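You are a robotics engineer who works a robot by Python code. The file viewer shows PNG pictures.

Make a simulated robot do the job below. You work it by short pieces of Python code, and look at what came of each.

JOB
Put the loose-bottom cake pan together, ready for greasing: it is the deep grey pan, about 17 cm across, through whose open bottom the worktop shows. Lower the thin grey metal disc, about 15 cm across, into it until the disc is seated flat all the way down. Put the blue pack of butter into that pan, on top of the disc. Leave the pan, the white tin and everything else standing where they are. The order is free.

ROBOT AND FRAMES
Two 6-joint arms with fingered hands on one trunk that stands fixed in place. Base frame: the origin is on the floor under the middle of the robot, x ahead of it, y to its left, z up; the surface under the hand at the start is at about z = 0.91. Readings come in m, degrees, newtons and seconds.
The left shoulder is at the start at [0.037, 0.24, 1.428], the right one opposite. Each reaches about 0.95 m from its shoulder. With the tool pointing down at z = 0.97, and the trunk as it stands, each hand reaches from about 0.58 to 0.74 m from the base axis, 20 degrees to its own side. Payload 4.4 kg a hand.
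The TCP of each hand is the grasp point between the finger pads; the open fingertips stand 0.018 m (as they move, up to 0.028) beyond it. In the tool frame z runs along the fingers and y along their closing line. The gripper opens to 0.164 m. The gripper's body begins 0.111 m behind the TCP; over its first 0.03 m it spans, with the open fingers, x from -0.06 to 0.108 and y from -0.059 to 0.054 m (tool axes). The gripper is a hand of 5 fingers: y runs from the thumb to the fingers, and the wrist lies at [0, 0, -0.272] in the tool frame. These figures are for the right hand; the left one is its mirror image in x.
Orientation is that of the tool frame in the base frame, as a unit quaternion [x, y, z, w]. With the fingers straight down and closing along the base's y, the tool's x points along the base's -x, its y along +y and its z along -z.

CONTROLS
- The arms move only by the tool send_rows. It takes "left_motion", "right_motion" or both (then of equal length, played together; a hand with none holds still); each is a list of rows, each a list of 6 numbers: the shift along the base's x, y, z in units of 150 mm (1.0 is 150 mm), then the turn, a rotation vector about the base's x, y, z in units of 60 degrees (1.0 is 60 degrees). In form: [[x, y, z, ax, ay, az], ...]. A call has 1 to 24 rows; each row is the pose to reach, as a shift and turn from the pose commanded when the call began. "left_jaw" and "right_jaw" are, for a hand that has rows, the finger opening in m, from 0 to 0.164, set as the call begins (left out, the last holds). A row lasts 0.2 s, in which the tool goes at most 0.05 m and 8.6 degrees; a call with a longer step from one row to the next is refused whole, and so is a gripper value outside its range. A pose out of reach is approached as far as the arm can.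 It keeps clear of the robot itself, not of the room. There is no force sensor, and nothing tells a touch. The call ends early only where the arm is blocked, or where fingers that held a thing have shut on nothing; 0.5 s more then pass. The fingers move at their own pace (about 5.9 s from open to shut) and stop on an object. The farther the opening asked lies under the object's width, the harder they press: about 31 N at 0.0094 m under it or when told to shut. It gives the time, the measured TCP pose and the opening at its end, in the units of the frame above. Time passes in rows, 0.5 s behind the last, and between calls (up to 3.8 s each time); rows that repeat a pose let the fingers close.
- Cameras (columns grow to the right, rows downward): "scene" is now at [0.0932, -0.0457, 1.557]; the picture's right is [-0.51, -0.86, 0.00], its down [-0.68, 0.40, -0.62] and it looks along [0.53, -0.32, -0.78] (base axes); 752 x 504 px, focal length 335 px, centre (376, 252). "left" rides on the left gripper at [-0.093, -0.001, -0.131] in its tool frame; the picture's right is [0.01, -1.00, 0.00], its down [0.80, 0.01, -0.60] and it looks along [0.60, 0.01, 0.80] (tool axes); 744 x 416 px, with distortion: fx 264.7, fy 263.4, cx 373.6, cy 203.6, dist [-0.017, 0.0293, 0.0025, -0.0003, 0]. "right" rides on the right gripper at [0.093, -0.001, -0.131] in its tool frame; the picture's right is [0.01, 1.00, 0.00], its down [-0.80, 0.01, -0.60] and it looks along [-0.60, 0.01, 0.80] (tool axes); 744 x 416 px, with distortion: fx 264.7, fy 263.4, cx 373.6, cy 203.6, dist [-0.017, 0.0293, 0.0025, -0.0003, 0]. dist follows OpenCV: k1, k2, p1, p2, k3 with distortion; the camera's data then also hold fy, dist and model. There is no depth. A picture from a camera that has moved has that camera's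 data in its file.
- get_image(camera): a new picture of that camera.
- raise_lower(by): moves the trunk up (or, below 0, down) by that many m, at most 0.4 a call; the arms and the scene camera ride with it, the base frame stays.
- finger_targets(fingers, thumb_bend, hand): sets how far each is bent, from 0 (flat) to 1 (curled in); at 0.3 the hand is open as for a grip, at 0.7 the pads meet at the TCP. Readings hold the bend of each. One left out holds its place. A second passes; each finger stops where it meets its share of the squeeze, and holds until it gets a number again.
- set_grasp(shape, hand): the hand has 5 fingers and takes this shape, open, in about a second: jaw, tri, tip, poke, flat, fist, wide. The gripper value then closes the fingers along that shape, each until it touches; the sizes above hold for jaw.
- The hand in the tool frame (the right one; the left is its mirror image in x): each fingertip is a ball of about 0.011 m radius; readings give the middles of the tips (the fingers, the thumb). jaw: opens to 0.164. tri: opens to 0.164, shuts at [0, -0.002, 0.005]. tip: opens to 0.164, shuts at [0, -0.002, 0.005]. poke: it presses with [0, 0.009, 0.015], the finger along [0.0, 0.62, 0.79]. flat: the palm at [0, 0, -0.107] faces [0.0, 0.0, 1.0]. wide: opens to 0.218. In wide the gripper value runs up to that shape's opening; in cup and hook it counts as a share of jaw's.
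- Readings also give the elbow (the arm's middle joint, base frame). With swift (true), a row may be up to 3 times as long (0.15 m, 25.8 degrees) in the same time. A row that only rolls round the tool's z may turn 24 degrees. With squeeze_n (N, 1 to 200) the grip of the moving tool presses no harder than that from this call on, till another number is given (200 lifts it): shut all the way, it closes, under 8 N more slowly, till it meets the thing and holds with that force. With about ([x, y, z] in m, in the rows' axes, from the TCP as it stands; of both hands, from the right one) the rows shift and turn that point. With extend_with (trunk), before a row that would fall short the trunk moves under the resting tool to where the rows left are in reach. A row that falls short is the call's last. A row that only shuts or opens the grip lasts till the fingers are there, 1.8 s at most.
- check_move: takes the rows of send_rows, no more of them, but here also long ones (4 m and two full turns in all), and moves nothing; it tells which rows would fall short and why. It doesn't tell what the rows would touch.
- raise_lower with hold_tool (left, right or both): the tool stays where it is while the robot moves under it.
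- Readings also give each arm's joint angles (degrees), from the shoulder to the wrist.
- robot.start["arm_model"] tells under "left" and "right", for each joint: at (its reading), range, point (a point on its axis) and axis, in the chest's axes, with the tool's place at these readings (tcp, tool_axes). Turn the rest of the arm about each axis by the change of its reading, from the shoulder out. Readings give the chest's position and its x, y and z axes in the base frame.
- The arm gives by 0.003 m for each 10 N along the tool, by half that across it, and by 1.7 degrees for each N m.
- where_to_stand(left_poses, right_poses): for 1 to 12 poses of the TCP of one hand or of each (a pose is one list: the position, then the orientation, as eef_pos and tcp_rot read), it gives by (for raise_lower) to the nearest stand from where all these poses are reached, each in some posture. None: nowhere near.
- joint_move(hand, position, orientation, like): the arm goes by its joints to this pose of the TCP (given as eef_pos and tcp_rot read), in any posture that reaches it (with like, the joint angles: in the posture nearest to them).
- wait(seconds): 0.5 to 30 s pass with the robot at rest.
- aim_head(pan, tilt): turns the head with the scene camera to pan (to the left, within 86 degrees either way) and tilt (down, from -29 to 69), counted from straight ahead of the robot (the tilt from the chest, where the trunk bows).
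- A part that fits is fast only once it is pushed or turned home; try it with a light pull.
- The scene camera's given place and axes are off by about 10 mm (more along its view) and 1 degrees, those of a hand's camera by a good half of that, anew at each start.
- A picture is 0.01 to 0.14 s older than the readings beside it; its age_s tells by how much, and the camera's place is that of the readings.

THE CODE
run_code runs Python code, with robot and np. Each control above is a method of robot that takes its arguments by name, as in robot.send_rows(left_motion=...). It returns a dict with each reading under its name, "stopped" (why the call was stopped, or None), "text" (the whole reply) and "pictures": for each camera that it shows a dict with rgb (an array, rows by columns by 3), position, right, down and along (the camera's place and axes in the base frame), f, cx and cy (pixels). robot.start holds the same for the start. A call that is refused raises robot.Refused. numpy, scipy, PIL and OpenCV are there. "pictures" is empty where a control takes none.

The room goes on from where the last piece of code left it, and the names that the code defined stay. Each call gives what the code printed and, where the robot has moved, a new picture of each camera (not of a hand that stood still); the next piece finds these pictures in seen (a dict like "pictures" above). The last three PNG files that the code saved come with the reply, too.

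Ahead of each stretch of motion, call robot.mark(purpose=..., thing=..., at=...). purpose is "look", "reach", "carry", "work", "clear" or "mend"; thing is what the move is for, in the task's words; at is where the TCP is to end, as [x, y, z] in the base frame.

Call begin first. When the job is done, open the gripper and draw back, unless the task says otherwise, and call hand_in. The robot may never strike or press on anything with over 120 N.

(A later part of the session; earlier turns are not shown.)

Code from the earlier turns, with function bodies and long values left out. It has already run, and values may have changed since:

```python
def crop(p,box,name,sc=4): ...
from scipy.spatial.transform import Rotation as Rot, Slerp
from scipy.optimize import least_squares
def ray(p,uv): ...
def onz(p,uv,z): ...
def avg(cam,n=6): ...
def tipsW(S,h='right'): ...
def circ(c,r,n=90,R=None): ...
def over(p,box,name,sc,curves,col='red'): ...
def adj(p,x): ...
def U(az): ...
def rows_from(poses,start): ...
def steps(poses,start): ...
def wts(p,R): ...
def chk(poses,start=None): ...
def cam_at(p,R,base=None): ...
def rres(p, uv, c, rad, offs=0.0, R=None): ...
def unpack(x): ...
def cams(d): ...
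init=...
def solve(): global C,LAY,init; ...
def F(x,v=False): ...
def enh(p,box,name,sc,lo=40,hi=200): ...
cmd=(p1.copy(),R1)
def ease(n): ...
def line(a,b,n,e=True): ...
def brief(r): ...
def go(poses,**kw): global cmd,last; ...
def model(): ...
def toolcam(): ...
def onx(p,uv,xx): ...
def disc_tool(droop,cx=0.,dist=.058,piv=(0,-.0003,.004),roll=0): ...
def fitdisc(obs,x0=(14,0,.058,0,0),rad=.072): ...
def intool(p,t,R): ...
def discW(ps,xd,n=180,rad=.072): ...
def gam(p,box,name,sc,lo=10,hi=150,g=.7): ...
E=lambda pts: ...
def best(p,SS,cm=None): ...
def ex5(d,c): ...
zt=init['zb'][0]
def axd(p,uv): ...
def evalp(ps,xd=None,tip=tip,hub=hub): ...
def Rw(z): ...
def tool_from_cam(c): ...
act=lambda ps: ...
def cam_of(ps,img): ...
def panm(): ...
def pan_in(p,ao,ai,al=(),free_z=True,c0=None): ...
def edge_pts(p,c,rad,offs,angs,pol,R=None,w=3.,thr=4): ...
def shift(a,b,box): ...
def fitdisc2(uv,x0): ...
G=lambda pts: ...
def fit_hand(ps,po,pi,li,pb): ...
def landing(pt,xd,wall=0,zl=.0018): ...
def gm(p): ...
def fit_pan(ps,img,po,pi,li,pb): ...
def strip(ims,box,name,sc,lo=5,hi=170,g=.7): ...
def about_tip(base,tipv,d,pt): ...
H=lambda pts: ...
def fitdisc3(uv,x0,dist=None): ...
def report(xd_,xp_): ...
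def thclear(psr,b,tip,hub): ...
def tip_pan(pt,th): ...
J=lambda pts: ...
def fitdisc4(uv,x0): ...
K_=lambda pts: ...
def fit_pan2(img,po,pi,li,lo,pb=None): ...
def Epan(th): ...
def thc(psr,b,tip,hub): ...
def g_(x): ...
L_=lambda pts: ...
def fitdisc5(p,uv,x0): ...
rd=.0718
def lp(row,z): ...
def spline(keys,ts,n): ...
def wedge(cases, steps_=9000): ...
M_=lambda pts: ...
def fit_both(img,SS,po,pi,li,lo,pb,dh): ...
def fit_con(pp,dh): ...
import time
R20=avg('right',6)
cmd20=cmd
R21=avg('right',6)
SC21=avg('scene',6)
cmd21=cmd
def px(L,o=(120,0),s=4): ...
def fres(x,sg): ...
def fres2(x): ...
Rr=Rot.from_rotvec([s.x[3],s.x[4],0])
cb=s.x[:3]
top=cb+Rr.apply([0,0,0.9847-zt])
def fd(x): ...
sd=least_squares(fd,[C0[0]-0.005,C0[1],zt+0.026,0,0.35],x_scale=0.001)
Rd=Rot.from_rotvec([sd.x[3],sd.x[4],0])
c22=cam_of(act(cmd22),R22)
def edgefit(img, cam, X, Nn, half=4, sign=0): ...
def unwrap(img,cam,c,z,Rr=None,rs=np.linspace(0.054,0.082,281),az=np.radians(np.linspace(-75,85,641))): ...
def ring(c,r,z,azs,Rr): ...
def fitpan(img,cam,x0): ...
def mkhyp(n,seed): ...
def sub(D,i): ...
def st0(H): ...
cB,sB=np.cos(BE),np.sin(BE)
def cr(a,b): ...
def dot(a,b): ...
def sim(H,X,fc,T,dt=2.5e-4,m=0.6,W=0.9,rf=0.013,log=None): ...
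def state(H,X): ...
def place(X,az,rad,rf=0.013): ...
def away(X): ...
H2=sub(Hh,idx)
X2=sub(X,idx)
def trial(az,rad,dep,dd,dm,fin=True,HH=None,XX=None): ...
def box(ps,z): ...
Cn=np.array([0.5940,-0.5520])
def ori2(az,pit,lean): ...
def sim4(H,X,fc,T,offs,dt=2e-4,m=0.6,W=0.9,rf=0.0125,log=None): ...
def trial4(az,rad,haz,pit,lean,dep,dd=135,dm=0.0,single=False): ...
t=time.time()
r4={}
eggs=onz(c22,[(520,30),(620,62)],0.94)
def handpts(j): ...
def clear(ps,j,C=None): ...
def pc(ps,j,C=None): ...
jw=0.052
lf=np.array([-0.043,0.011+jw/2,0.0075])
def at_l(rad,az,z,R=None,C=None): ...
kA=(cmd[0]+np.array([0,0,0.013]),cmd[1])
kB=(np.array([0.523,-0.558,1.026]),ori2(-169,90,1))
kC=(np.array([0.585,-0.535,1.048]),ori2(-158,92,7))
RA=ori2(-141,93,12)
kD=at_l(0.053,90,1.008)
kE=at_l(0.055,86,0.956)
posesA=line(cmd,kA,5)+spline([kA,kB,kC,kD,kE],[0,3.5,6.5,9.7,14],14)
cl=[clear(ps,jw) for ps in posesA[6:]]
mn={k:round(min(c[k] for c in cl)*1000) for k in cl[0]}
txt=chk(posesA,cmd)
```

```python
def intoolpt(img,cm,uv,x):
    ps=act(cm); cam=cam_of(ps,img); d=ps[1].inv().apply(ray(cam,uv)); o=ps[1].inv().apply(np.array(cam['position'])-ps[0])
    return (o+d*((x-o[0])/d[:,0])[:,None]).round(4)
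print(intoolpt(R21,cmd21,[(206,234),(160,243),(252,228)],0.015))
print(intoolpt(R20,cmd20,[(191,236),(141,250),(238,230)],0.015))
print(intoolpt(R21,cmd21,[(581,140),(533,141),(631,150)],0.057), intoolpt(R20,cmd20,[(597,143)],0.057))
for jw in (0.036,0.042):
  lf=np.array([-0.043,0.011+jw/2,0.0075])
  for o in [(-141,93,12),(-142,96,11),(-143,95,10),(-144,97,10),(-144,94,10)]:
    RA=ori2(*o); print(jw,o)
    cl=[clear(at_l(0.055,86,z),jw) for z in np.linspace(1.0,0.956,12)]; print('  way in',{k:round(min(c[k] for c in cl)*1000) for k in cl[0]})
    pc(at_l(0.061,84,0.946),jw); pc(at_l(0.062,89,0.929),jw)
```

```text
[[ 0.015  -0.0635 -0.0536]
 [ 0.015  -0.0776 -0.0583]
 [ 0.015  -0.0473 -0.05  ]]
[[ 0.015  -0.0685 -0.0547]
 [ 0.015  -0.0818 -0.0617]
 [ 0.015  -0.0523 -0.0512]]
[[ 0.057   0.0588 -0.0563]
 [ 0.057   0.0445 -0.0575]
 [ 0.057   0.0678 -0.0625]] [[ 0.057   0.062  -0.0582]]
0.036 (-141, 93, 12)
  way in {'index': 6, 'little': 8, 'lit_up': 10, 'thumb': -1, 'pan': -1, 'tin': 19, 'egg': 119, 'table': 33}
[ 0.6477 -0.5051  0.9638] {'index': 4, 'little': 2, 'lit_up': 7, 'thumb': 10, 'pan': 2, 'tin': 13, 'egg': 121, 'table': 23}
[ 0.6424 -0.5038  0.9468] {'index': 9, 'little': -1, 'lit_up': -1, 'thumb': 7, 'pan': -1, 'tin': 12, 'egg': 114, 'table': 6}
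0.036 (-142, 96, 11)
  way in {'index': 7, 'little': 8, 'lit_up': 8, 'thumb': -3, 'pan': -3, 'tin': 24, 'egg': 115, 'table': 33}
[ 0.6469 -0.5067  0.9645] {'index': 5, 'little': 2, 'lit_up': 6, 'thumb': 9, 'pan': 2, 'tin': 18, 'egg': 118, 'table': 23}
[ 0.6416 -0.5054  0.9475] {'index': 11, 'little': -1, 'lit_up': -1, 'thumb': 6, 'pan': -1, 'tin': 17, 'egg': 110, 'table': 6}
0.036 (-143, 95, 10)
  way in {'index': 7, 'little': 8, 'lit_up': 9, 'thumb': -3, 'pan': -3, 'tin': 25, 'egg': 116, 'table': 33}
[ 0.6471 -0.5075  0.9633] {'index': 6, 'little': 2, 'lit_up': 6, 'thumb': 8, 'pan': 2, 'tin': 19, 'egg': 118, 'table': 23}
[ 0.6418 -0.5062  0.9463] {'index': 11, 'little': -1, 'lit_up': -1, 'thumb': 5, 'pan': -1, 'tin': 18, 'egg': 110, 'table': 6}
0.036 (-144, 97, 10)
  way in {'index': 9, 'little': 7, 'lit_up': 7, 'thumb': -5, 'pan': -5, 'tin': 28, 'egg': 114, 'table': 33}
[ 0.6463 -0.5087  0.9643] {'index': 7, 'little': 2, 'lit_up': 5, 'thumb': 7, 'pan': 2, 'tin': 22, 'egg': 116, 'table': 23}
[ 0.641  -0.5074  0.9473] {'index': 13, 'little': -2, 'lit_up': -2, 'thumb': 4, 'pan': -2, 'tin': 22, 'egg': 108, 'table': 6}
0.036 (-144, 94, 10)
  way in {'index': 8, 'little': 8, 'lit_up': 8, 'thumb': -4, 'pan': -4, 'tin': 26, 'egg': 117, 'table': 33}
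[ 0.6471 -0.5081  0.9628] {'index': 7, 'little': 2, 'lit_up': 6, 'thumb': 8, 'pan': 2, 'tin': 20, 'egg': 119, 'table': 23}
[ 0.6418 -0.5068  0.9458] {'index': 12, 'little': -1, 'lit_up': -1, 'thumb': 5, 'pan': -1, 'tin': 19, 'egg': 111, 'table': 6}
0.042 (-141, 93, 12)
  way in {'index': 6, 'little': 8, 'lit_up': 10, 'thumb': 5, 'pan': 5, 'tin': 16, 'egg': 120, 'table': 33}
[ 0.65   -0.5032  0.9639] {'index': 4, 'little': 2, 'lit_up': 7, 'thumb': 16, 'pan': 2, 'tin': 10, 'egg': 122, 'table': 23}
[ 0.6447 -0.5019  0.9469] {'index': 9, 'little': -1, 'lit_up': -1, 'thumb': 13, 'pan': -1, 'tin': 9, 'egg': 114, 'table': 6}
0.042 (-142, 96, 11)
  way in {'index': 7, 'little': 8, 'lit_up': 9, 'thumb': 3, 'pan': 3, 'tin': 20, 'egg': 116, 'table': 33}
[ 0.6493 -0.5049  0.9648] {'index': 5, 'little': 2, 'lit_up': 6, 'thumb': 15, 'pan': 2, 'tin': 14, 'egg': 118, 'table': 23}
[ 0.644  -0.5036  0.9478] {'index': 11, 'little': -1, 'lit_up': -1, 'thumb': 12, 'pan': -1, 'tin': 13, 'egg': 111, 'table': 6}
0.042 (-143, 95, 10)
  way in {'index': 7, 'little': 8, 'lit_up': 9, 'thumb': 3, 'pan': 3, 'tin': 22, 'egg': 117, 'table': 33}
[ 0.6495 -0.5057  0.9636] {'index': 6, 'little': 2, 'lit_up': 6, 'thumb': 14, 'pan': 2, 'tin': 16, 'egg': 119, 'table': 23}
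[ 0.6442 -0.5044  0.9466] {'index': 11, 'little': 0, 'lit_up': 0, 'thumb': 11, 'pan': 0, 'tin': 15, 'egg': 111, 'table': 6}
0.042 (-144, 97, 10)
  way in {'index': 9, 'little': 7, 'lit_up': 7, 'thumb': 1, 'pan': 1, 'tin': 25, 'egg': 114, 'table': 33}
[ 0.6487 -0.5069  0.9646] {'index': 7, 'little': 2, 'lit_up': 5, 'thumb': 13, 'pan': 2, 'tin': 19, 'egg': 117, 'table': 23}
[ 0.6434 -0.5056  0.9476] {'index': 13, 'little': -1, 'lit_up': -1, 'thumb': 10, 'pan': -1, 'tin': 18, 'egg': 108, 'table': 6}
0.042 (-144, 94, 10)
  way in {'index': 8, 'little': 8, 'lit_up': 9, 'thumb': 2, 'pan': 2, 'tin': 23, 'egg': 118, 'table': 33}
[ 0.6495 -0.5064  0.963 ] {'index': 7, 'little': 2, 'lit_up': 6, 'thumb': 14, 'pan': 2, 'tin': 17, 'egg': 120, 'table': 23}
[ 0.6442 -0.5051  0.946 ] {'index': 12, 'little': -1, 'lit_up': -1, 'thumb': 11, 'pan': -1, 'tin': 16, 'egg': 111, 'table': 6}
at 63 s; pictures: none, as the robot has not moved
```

```python
def handpts(j):
    yt=0.0115+j/2; L=[]
    for x in (0.043,0.0143,-0.0143,-0.043):
        a=np.array([x,yt,0.0075,0.0115]); b=np.array([x,0.053+0.2*j,-0.057,0.0165]); c=np.array([x,0.04,-0.11,0.018])
        L+=[a+(b-a)*t for t in np.linspace(0,1,6)]+[b+(c-b)*t for t in np.linspace(0.25,1,4)]
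    a=np.array([0,-0.0135-j/2,0.004,0.0145]); b=np.array([0,-0.055-j*0.3,-0.054,0.020]); c=np.array([0,-0.04,-0.11,0.02])
    L+=[a+(b-a)*t for t in np.linspace(0,1,6)]+[b+(c-b)*t for t in np.linspace(0.25,1,4)]
    L+=[np.array([x,y,-0.131,0.02]) for x,y in [(-0.03,-0.039),(0.03,-0.039),(-0.04,-0.01),(-0.044,0.034),(0.044,0.034),(0.093,0)]]
    return np.array(L)
jw=0.047; lf=np.array([-0.043,0.0115+jw/2,0.0075]); RA=ori2(-143,95,11)
kD=at_l(0.055,85,1.008); kE=at_l(0.0555,85,0.956)
pc(at_l(0.061,84,0.946),jw); pc(at_l(0.062,89,0.929),jw)
posesA=line(cmd,kA,5)+spline([kA,kB,kC,kD,kE],[0,3.5,6.5,9.7,14],14)
cl=[clear(ps,jw) for ps in posesA[6:]]
mn={k:round(min(c[k] for c in cl)*1000) for k in cl[0]}; print(mn)
txt=chk(posesA,cmd); print(txt)
if mn['pan']>=5 and mn['tin']>18 and txt.startswith('every row'):
    robot.mark(purpose='mend',thing='thin grey metal disc',at=[float(x) for x in kE[0]])
    S25=go(posesA,right_jaw=jw,squeeze_n=200)
    R25=avg('right',6); SC25=avg('scene',6); cmd25=cmd
    print(tipsW(S25))
    c25=cam_of(act(cmd25),R25)
    over(gm(c25),(240,60,640,360),'r.png',4,[circ(top,0.0838,120,Rr),circ(top,0.0768,120,Rr),circ(cb+Rr.apply([0,0,0.0024]),0.074,120,Rr),circ(sd.x[:3],rd,120,Rd)])
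    strip([SC21,SC25],(350,100,510,230),'s.png',5,5,230,0.8)
```

```text
[ 0.6517 -0.5037  0.9646] {'index': 6, 'little': 2, 'lit_up': 3, 'thumb': 20, 'pan': 2, 'tin': 16, 'egg': 144, 'table': 23}
[ 0.6464 -0.5024  0.9476] {'index': 12, 'little': -3, 'lit_up': -3, 'thumb': 17, 'pan': -3, 'tin': 15, 'egg': 135, 'table': 6}
{'index': 7, 'little': 7, 'lit_up': 9, 'thumb': 9, 'pan': 7, 'tin': 21, 'egg': 41, 'table': 33}
every row is in reach
right fingertips at the last pose, as now bent (base frame): [[0.667, -0.551, 0.975], [0.65, -0.528, 0.969], [0.634, -0.506, 0.964], [0.617, -0.483, 0.959], [0.659, -0.503, 0.976]]
t 67.1 stopped None
  right_eef_pos [0.6514, -0.5076, 0.9744]
  right_tcp_rot [0.889, -0.447, 0.103, 0.004]
  right_gripper_width 0.046
  right_bend [0.58, 0.59]
  right_fingertips [[0.0423, 0.0353, 0.0071], [0.0137, 0.0347, 0.007], [-0.0149, 0.0347, 0.007], [-0.0432, 0.0346, 0.0072], [-0.0005, -0.0371, 0.0024]]
  right_joint angles [39.4, 35.2, 0.0, 54.9, 26.7, -86.9, 135.1]
  err [ 0.0013  0.0015 -0.0002] [0.0874 0.2281 0.0906]
[[ 0.6491 -0.5631  0.9723]
 [ 0.633  -0.54    0.9672]
 [ 0.6164 -0.5173  0.9618]
 [ 0.6002 -0.4948  0.9564]
 [ 0.681  -0.4852  0.9751]]
at 67 s; pictures: scene, right, r.png, s.png
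```

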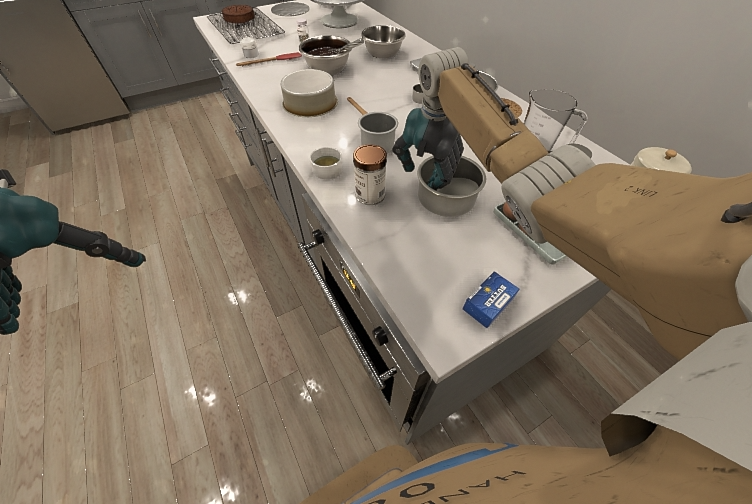

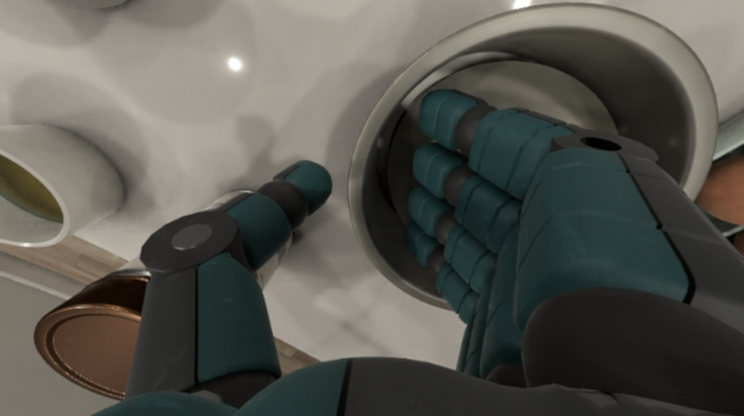

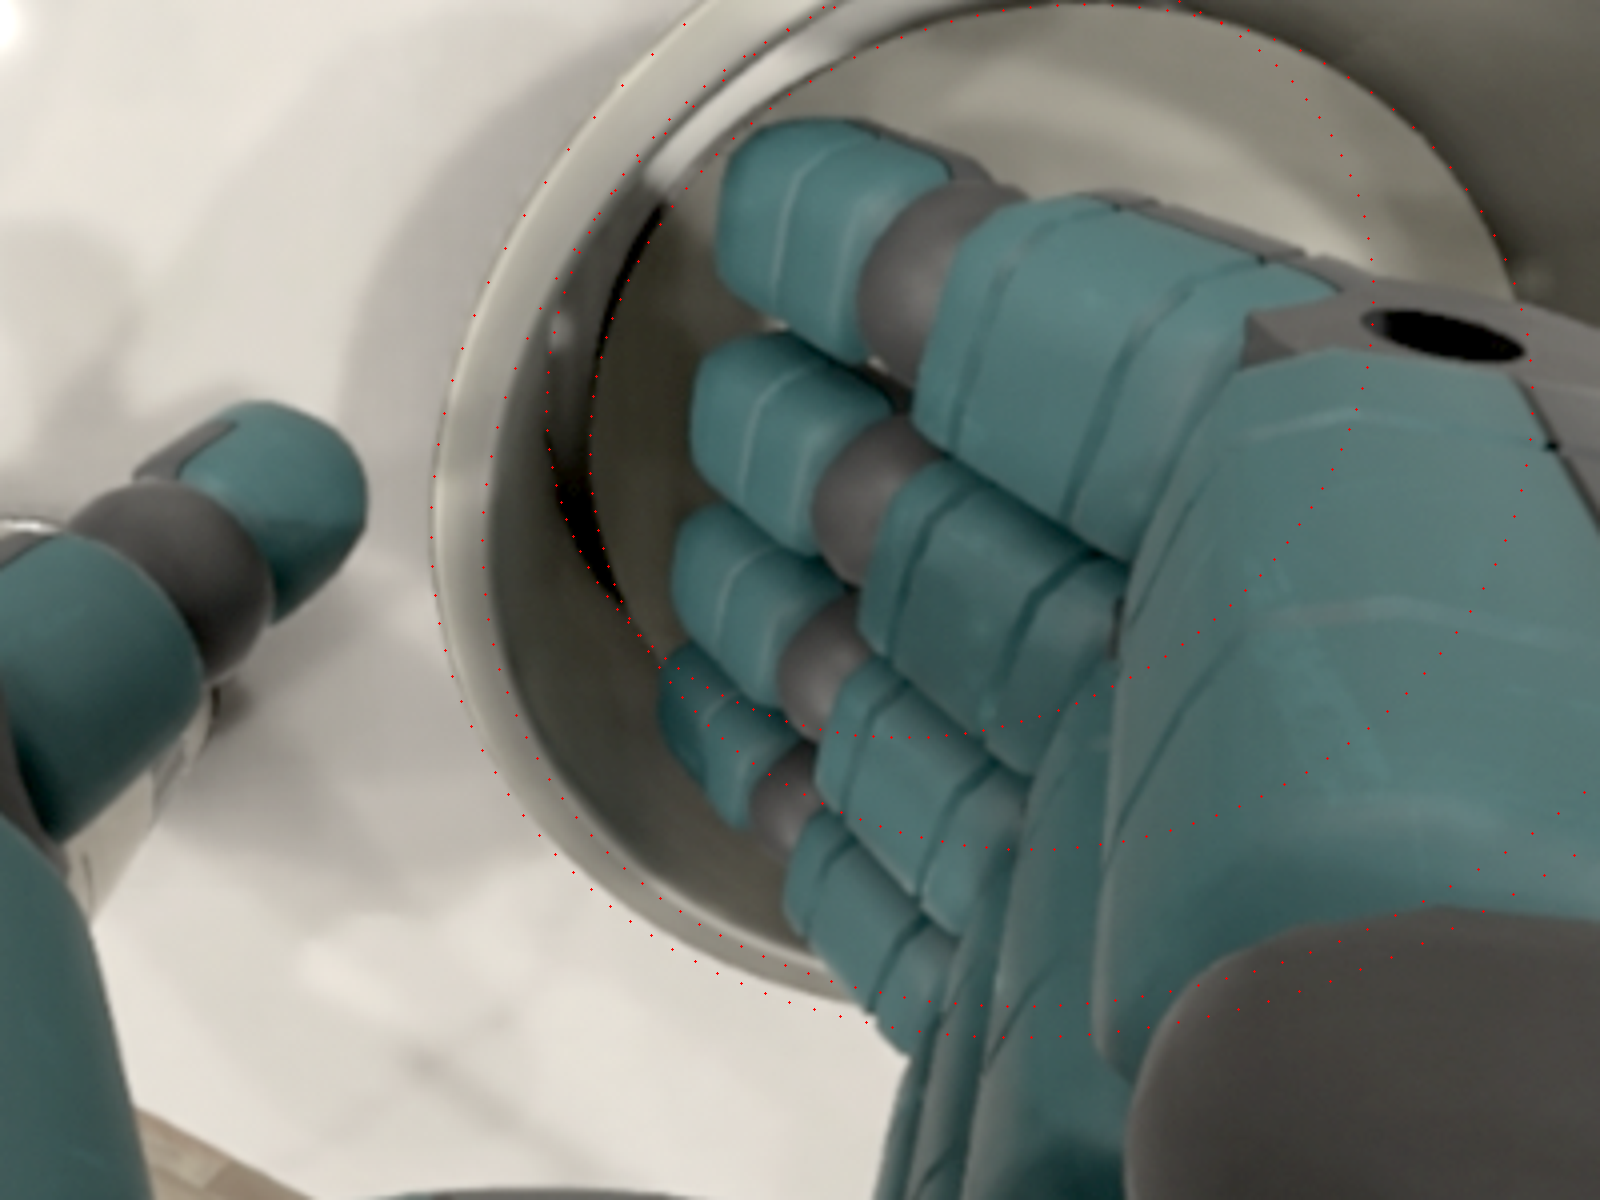

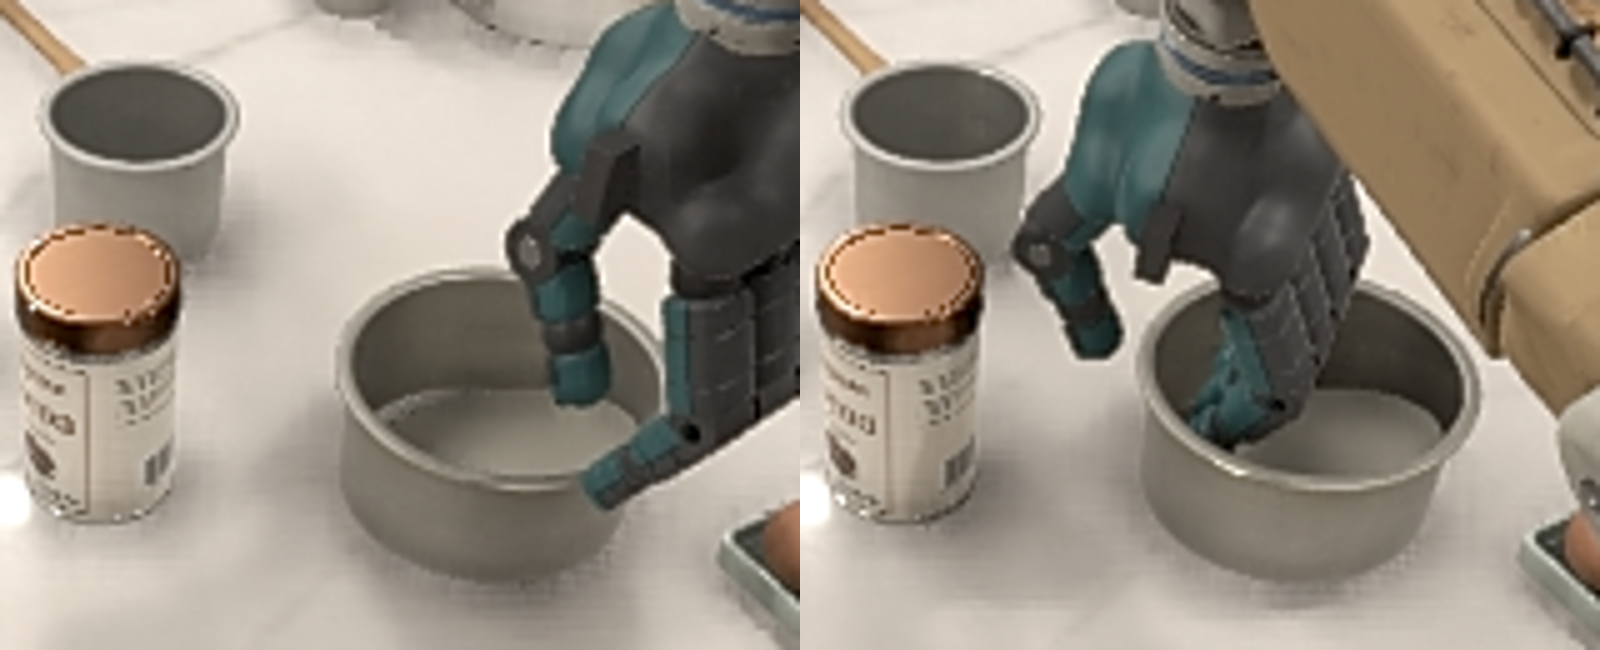

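```python
kF=at_l(0.061,83,0.948)
kG=(kF[0]+np.array([0,0,-0.016])+0.0045*U(162),RA)
robot.mark(purpose='work',thing='thin grey metal disc',at=[float(x) for x in kG[0]])
S26=go(line(cmd,kF,3,False)+line(kF,kG,6,False))
R26=avg('right',6); SC26=avg('scene',6); cmd26=cmd
print(tipsW(S26))
strip([R25,R26],(340,0,730,320),'r.png',2)
strip([SC25,SC26],(400,130,500,230),'s.png',8,5,230,0.8)
```

```text
t 69.1 stopped None
  right_eef_pos [0.6484, -0.5028, 0.9499]
  right_tcp_rot [0.888, -0.448, 0.102, 0.005]
  right_gripper_width 0.0462
  right_bend [0.59, 0.59]
  right_fingertips [[0.0423, 0.0353, 0.0071], [0.0137, 0.0347, 0.007], [-0.0149, 0.0347, 0.007], [-0.0432, 0.0346, 0.0072], [-0.0005, -0.0371, 0.0024]]
  right_joint angles [38.7, 33.7, 0.0, 52.9, 25.6, -84.0, 134.8]
  err [-0.0001 -0.0003 -0.0007] [ 0.0486  0.3688 -0.0749]
[[ 0.646  -0.5583  0.9479]
 [ 0.6299 -0.5352  0.9427]
 [ 0.6134 -0.5124  0.9374]
 [ 0.5971 -0.4899  0.932 ]
 [ 0.6781 -0.4804  0.9505]]
at 69 s; pictures: scene, right, r.png, s.png
```

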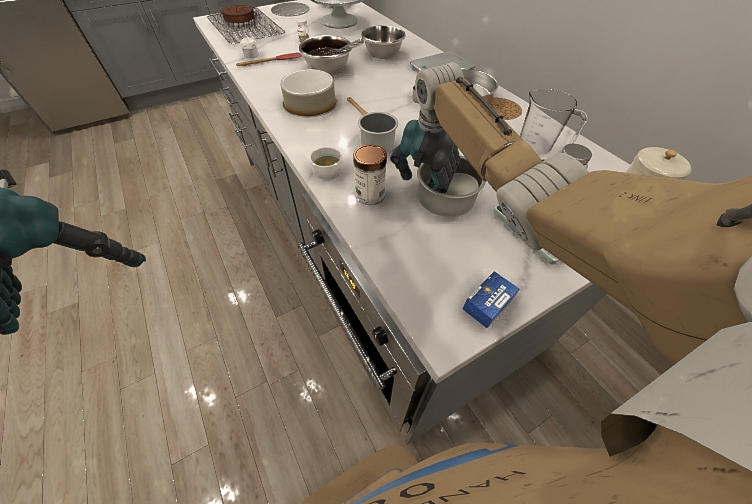

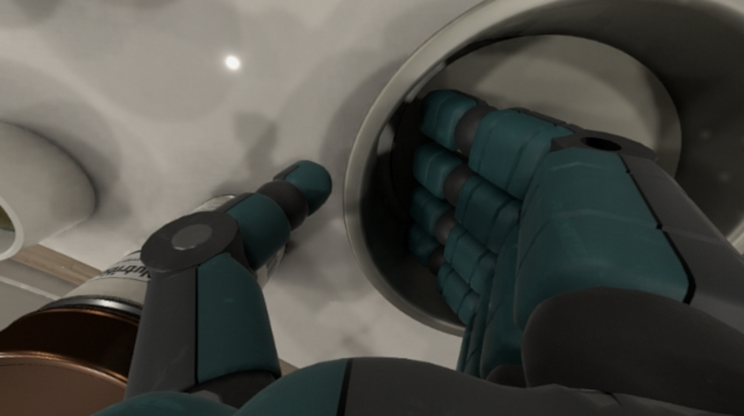

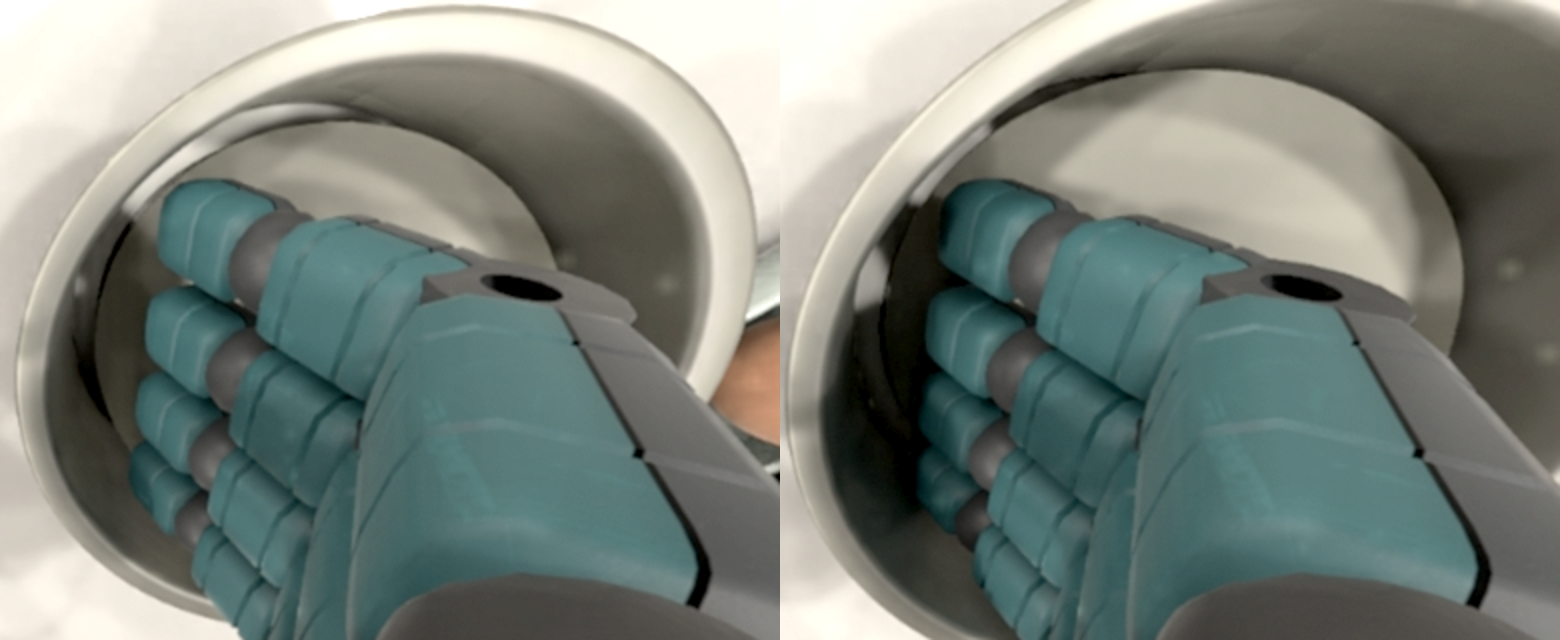

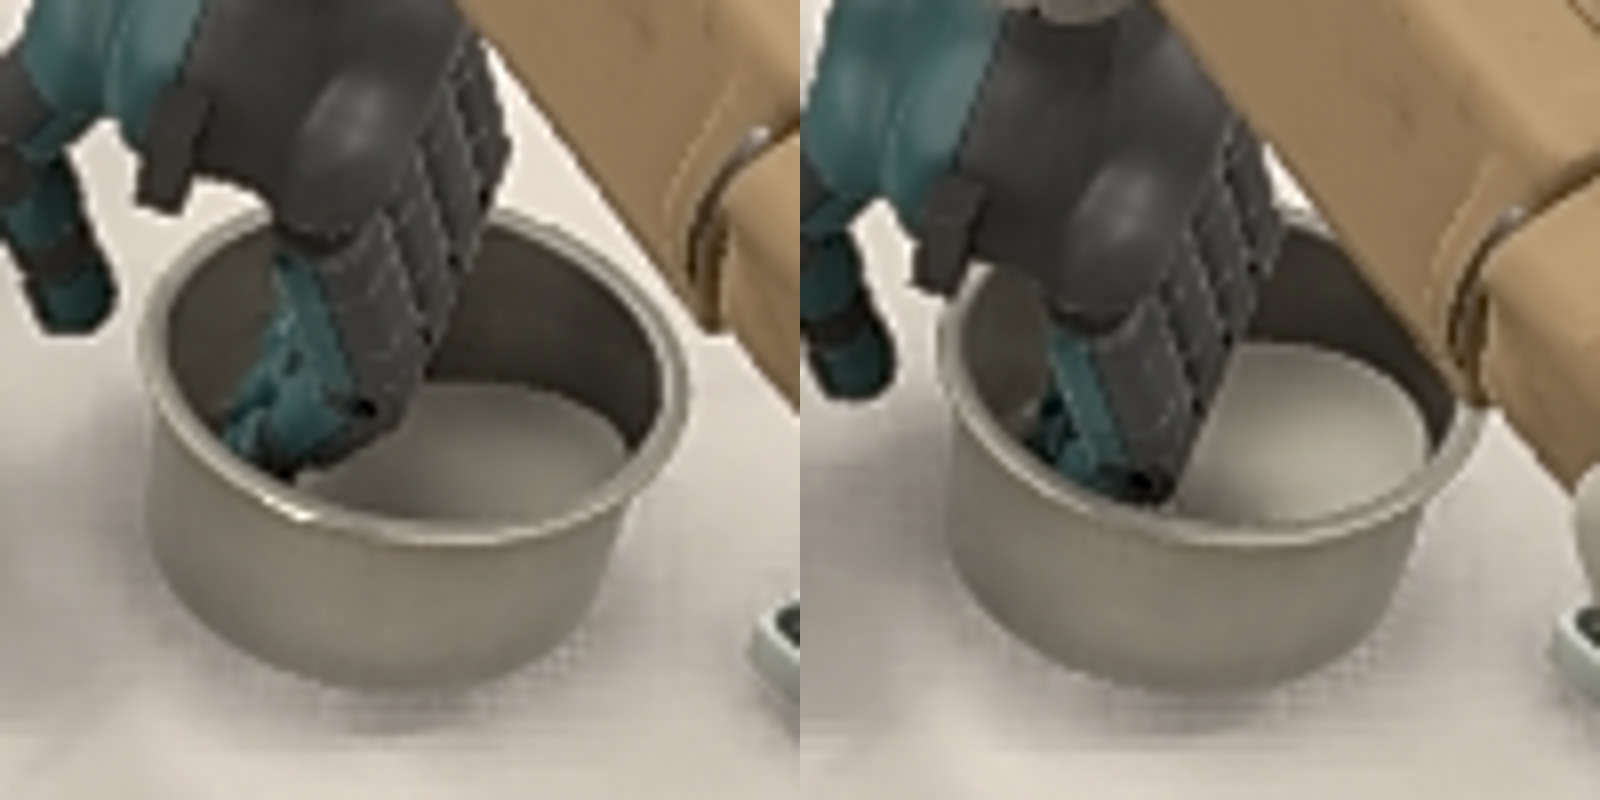

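```python
def avgf(cam,n):
    return np.mean([robot.get_image(camera=cam)['pictures'][cam]['rgb'].astype(float) for i in range(n)],0)
F26=avgf('right',16)
def lg(F,box,name,sc,lo=4,hi=140):
    im=(np.clip(np.log(np.maximum(F,lo)/lo)/np.log(hi/lo),0,1)*255).astype(np.uint8)
    crop(dict(rgb=im),box,name,sc); return im
im26=lg(F26,(330,0,730,340),'r.png',4)
_=lg(F26,(350,50,510,290),'r2.png',6,5,80)
```

```text
at 69 s; pictures: r.png, r2.png
```

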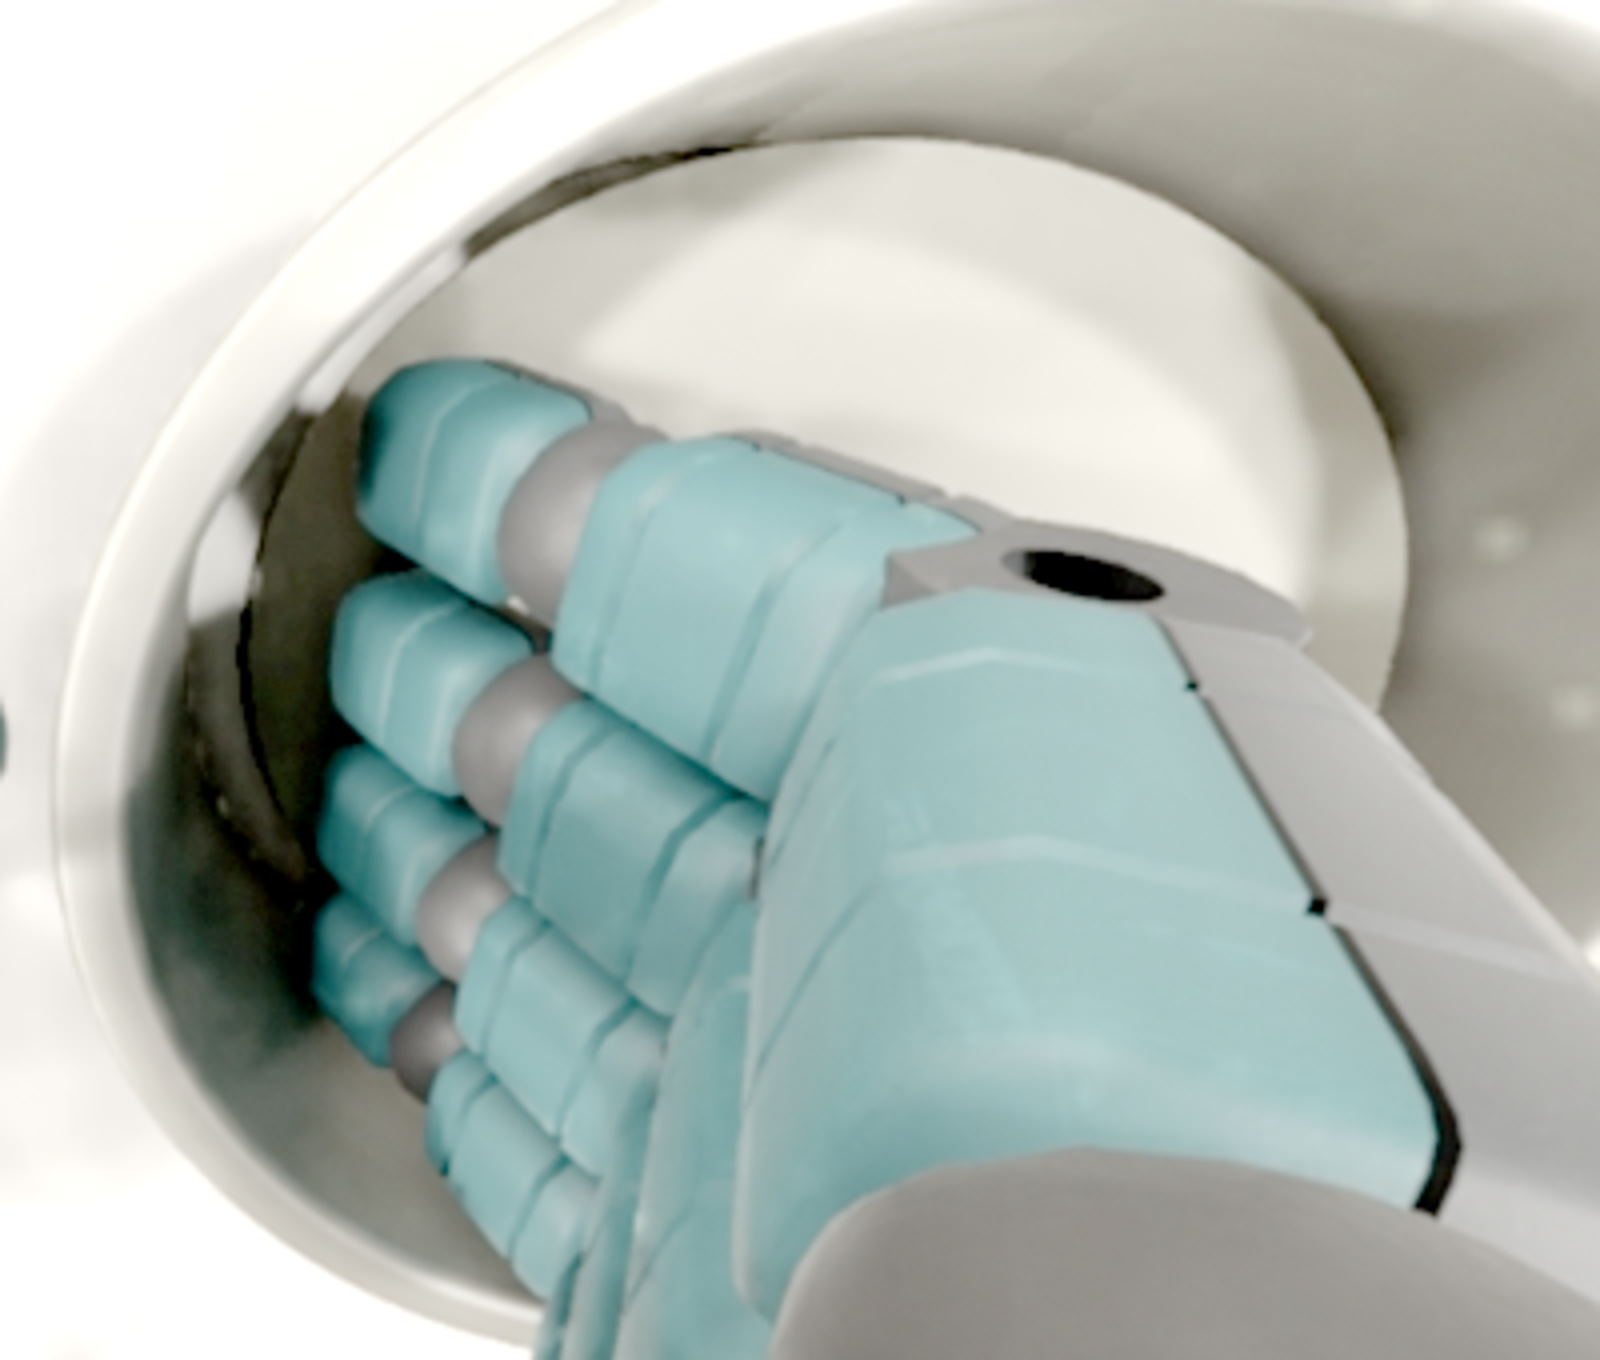

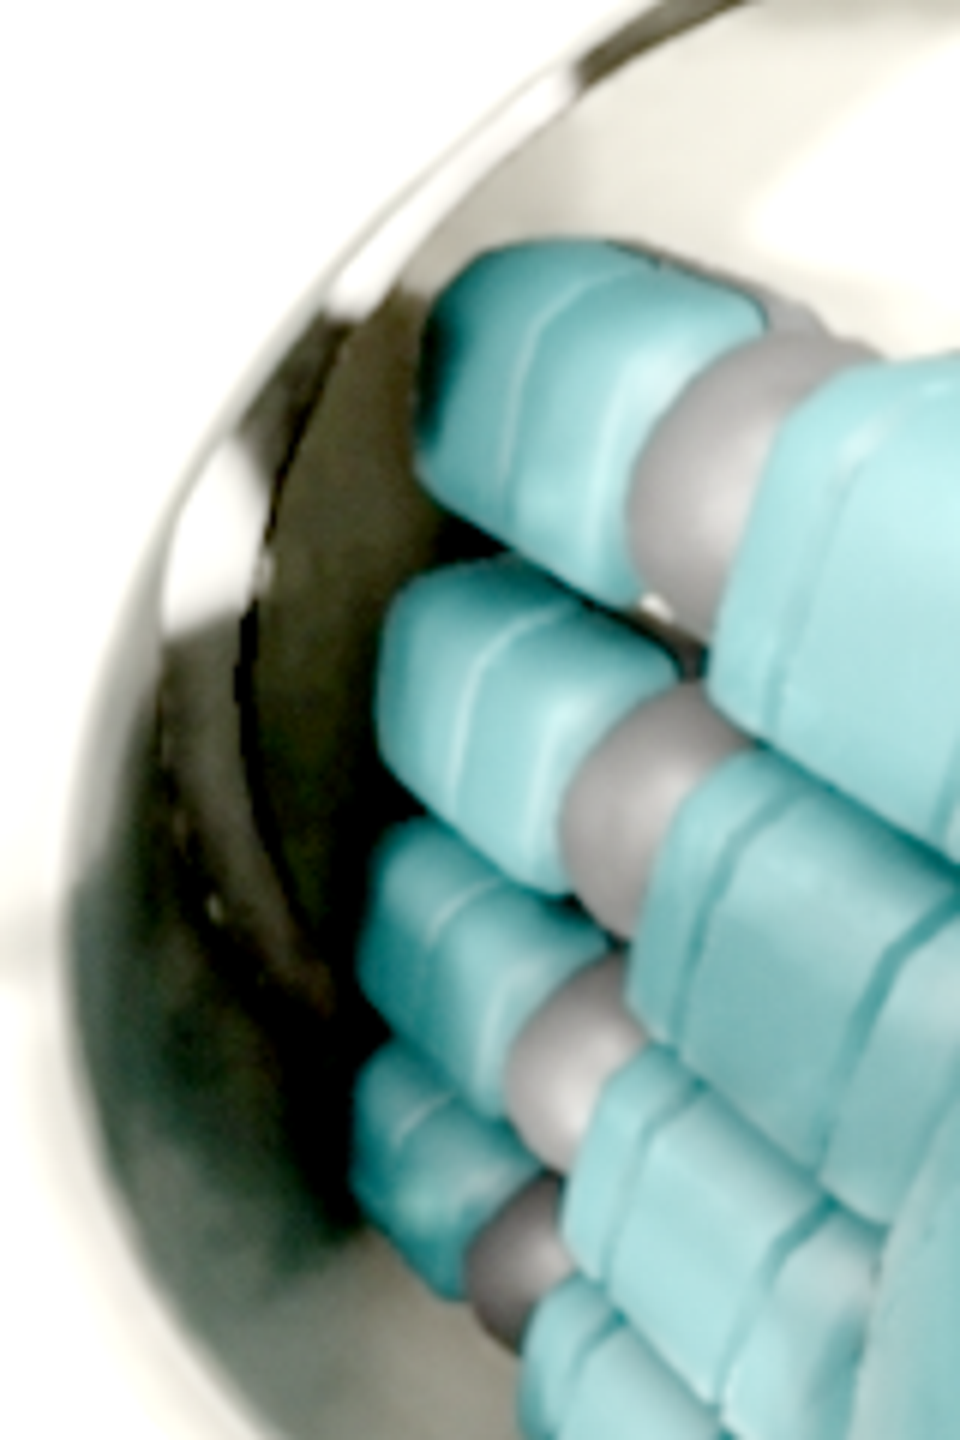

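```python
o=(330,0)
dh26=px([(1384,710),(1402,630),(1408,550),(1396,460),(1360,380),(1300,300),(1220,232),(1120,178),(1000,145),(880,135),(760,147),(660,173),(560,212),(470,262),(400,322),(335,400),(295,465),(268,540),(255,620),(252,690),(265,765),(292,830)],o)
po26=px([(620,0),(520,62),(420,145),(330,235),(240,340),(160,460),(95,600),(60,740),(56,850),(80,970),(140,1090),(230,1195),(350,1285),(480,1338)],o)
pi26=px([(880,0),(760,45),(640,112),(520,195),(400,295),(300,400),(220,510),(160,635),(128,760),(127,860),(160,985),(230,1100),(330,1205),(440,1270),(530,1298)],o)
lo26=px([(188,620),(190,700),(205,775),(240,845),(285,895)],o)
c26=cam_of((cmd26[0]+[0.0005,0.0003,-0.0006],act(cmd26)[1]),R26)
def fitall(cam,po,pi_,lo,dh,az0):
    def f(x):
        c=np.array(x[:3]); return np.r_[rres(cam,po,c+[0,0,0.0734],0.0803,0.0035),rres(cam,pi_,c+[0,0,0.0734],0.0803,-0.0035),rres(cam,lo,c+[0,0,0.0024],0.0735)]
    s=least_squares(f,[*Cn,zt],x_scale=0.001); print('pan',s.x,s.fun.std().round(2),s.fun[-len(lo):].round(1))
    g=lambda x: rres(cam,dh,np.array(x[:3]),rd,0,Rot.from_rotvec([x[3],x[4],0]))
    a=np.radians(az0); d=least_squares(g,[*(s.x[:2]-0.004*U(az0)[:2]),zt+0.026,-0.35*np.sin(a),0.35*np.cos(a)],x_scale=0.001)
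    Rd=Rot.from_rotvec([d.x[3],d.x[4],0]); n=Rd.apply([0,0,1]); cc=circ(d.x[:3],rd,721,Rd)-s.x; l=cc[cc[:,2].argmin()]; h=cc[cc[:,2].argmax()]
    print('disc',(d.x[:3]-s.x).round(4),'tilt %.1f low az %.1f'%(np.degrees(np.arccos(n[2])),np.degrees(np.arctan2(n[1],n[0]))),'low rad %.4f z %.4f'%(np.hypot(*l[:2]),l[2]),'high rad %.4f z %.4f'%(np.hypot(*h[:2]),h[2]),'maxrad %.4f'%np.hypot(cc[:,0],cc[:,1]).max(),d.fun.std().round(2))
    return s.x,d.x[:3],Rd
pb26,dc26,Rd26=fitall(c26,po26,pi26,lo26,dh26,45)
T=tipsW(S26); print('tips off disc',((T-dc26)@Rd26.apply([0,0,1])).round(4))
s26=adj(SC26,init['xs'])
over(gm(s26),(400,130,500,230),'s.png',9,[circ(dc26,rd,120,Rd26),circ(pb26+[0,0,0.0734],0.0803,90)])
over(dict(c26,rgb=im26),(330,0,730,340),'r.png',4,[circ(dc26,rd,180,Rd26),circ(pb26+[0,0,0.0024],0.0735,120),circ(pb26+[0,0,0.0024],0.0635,90)])
```

```text
pan [ 0.5933 -0.5525  0.9112] 1.54 [1.6 1.6 2.3 2.  0.8]
disc [-0.0027 -0.003   0.0236] tilt 20.0 low az 34.7 low rad 0.0635 z -0.0010 high rad 0.0714 z 0.0482 maxrad 0.0736 0.26
tips off disc [0.0273 0.0225 0.0173 0.012  0.0541]
at 69 s; pictures: s.png, r.png
```

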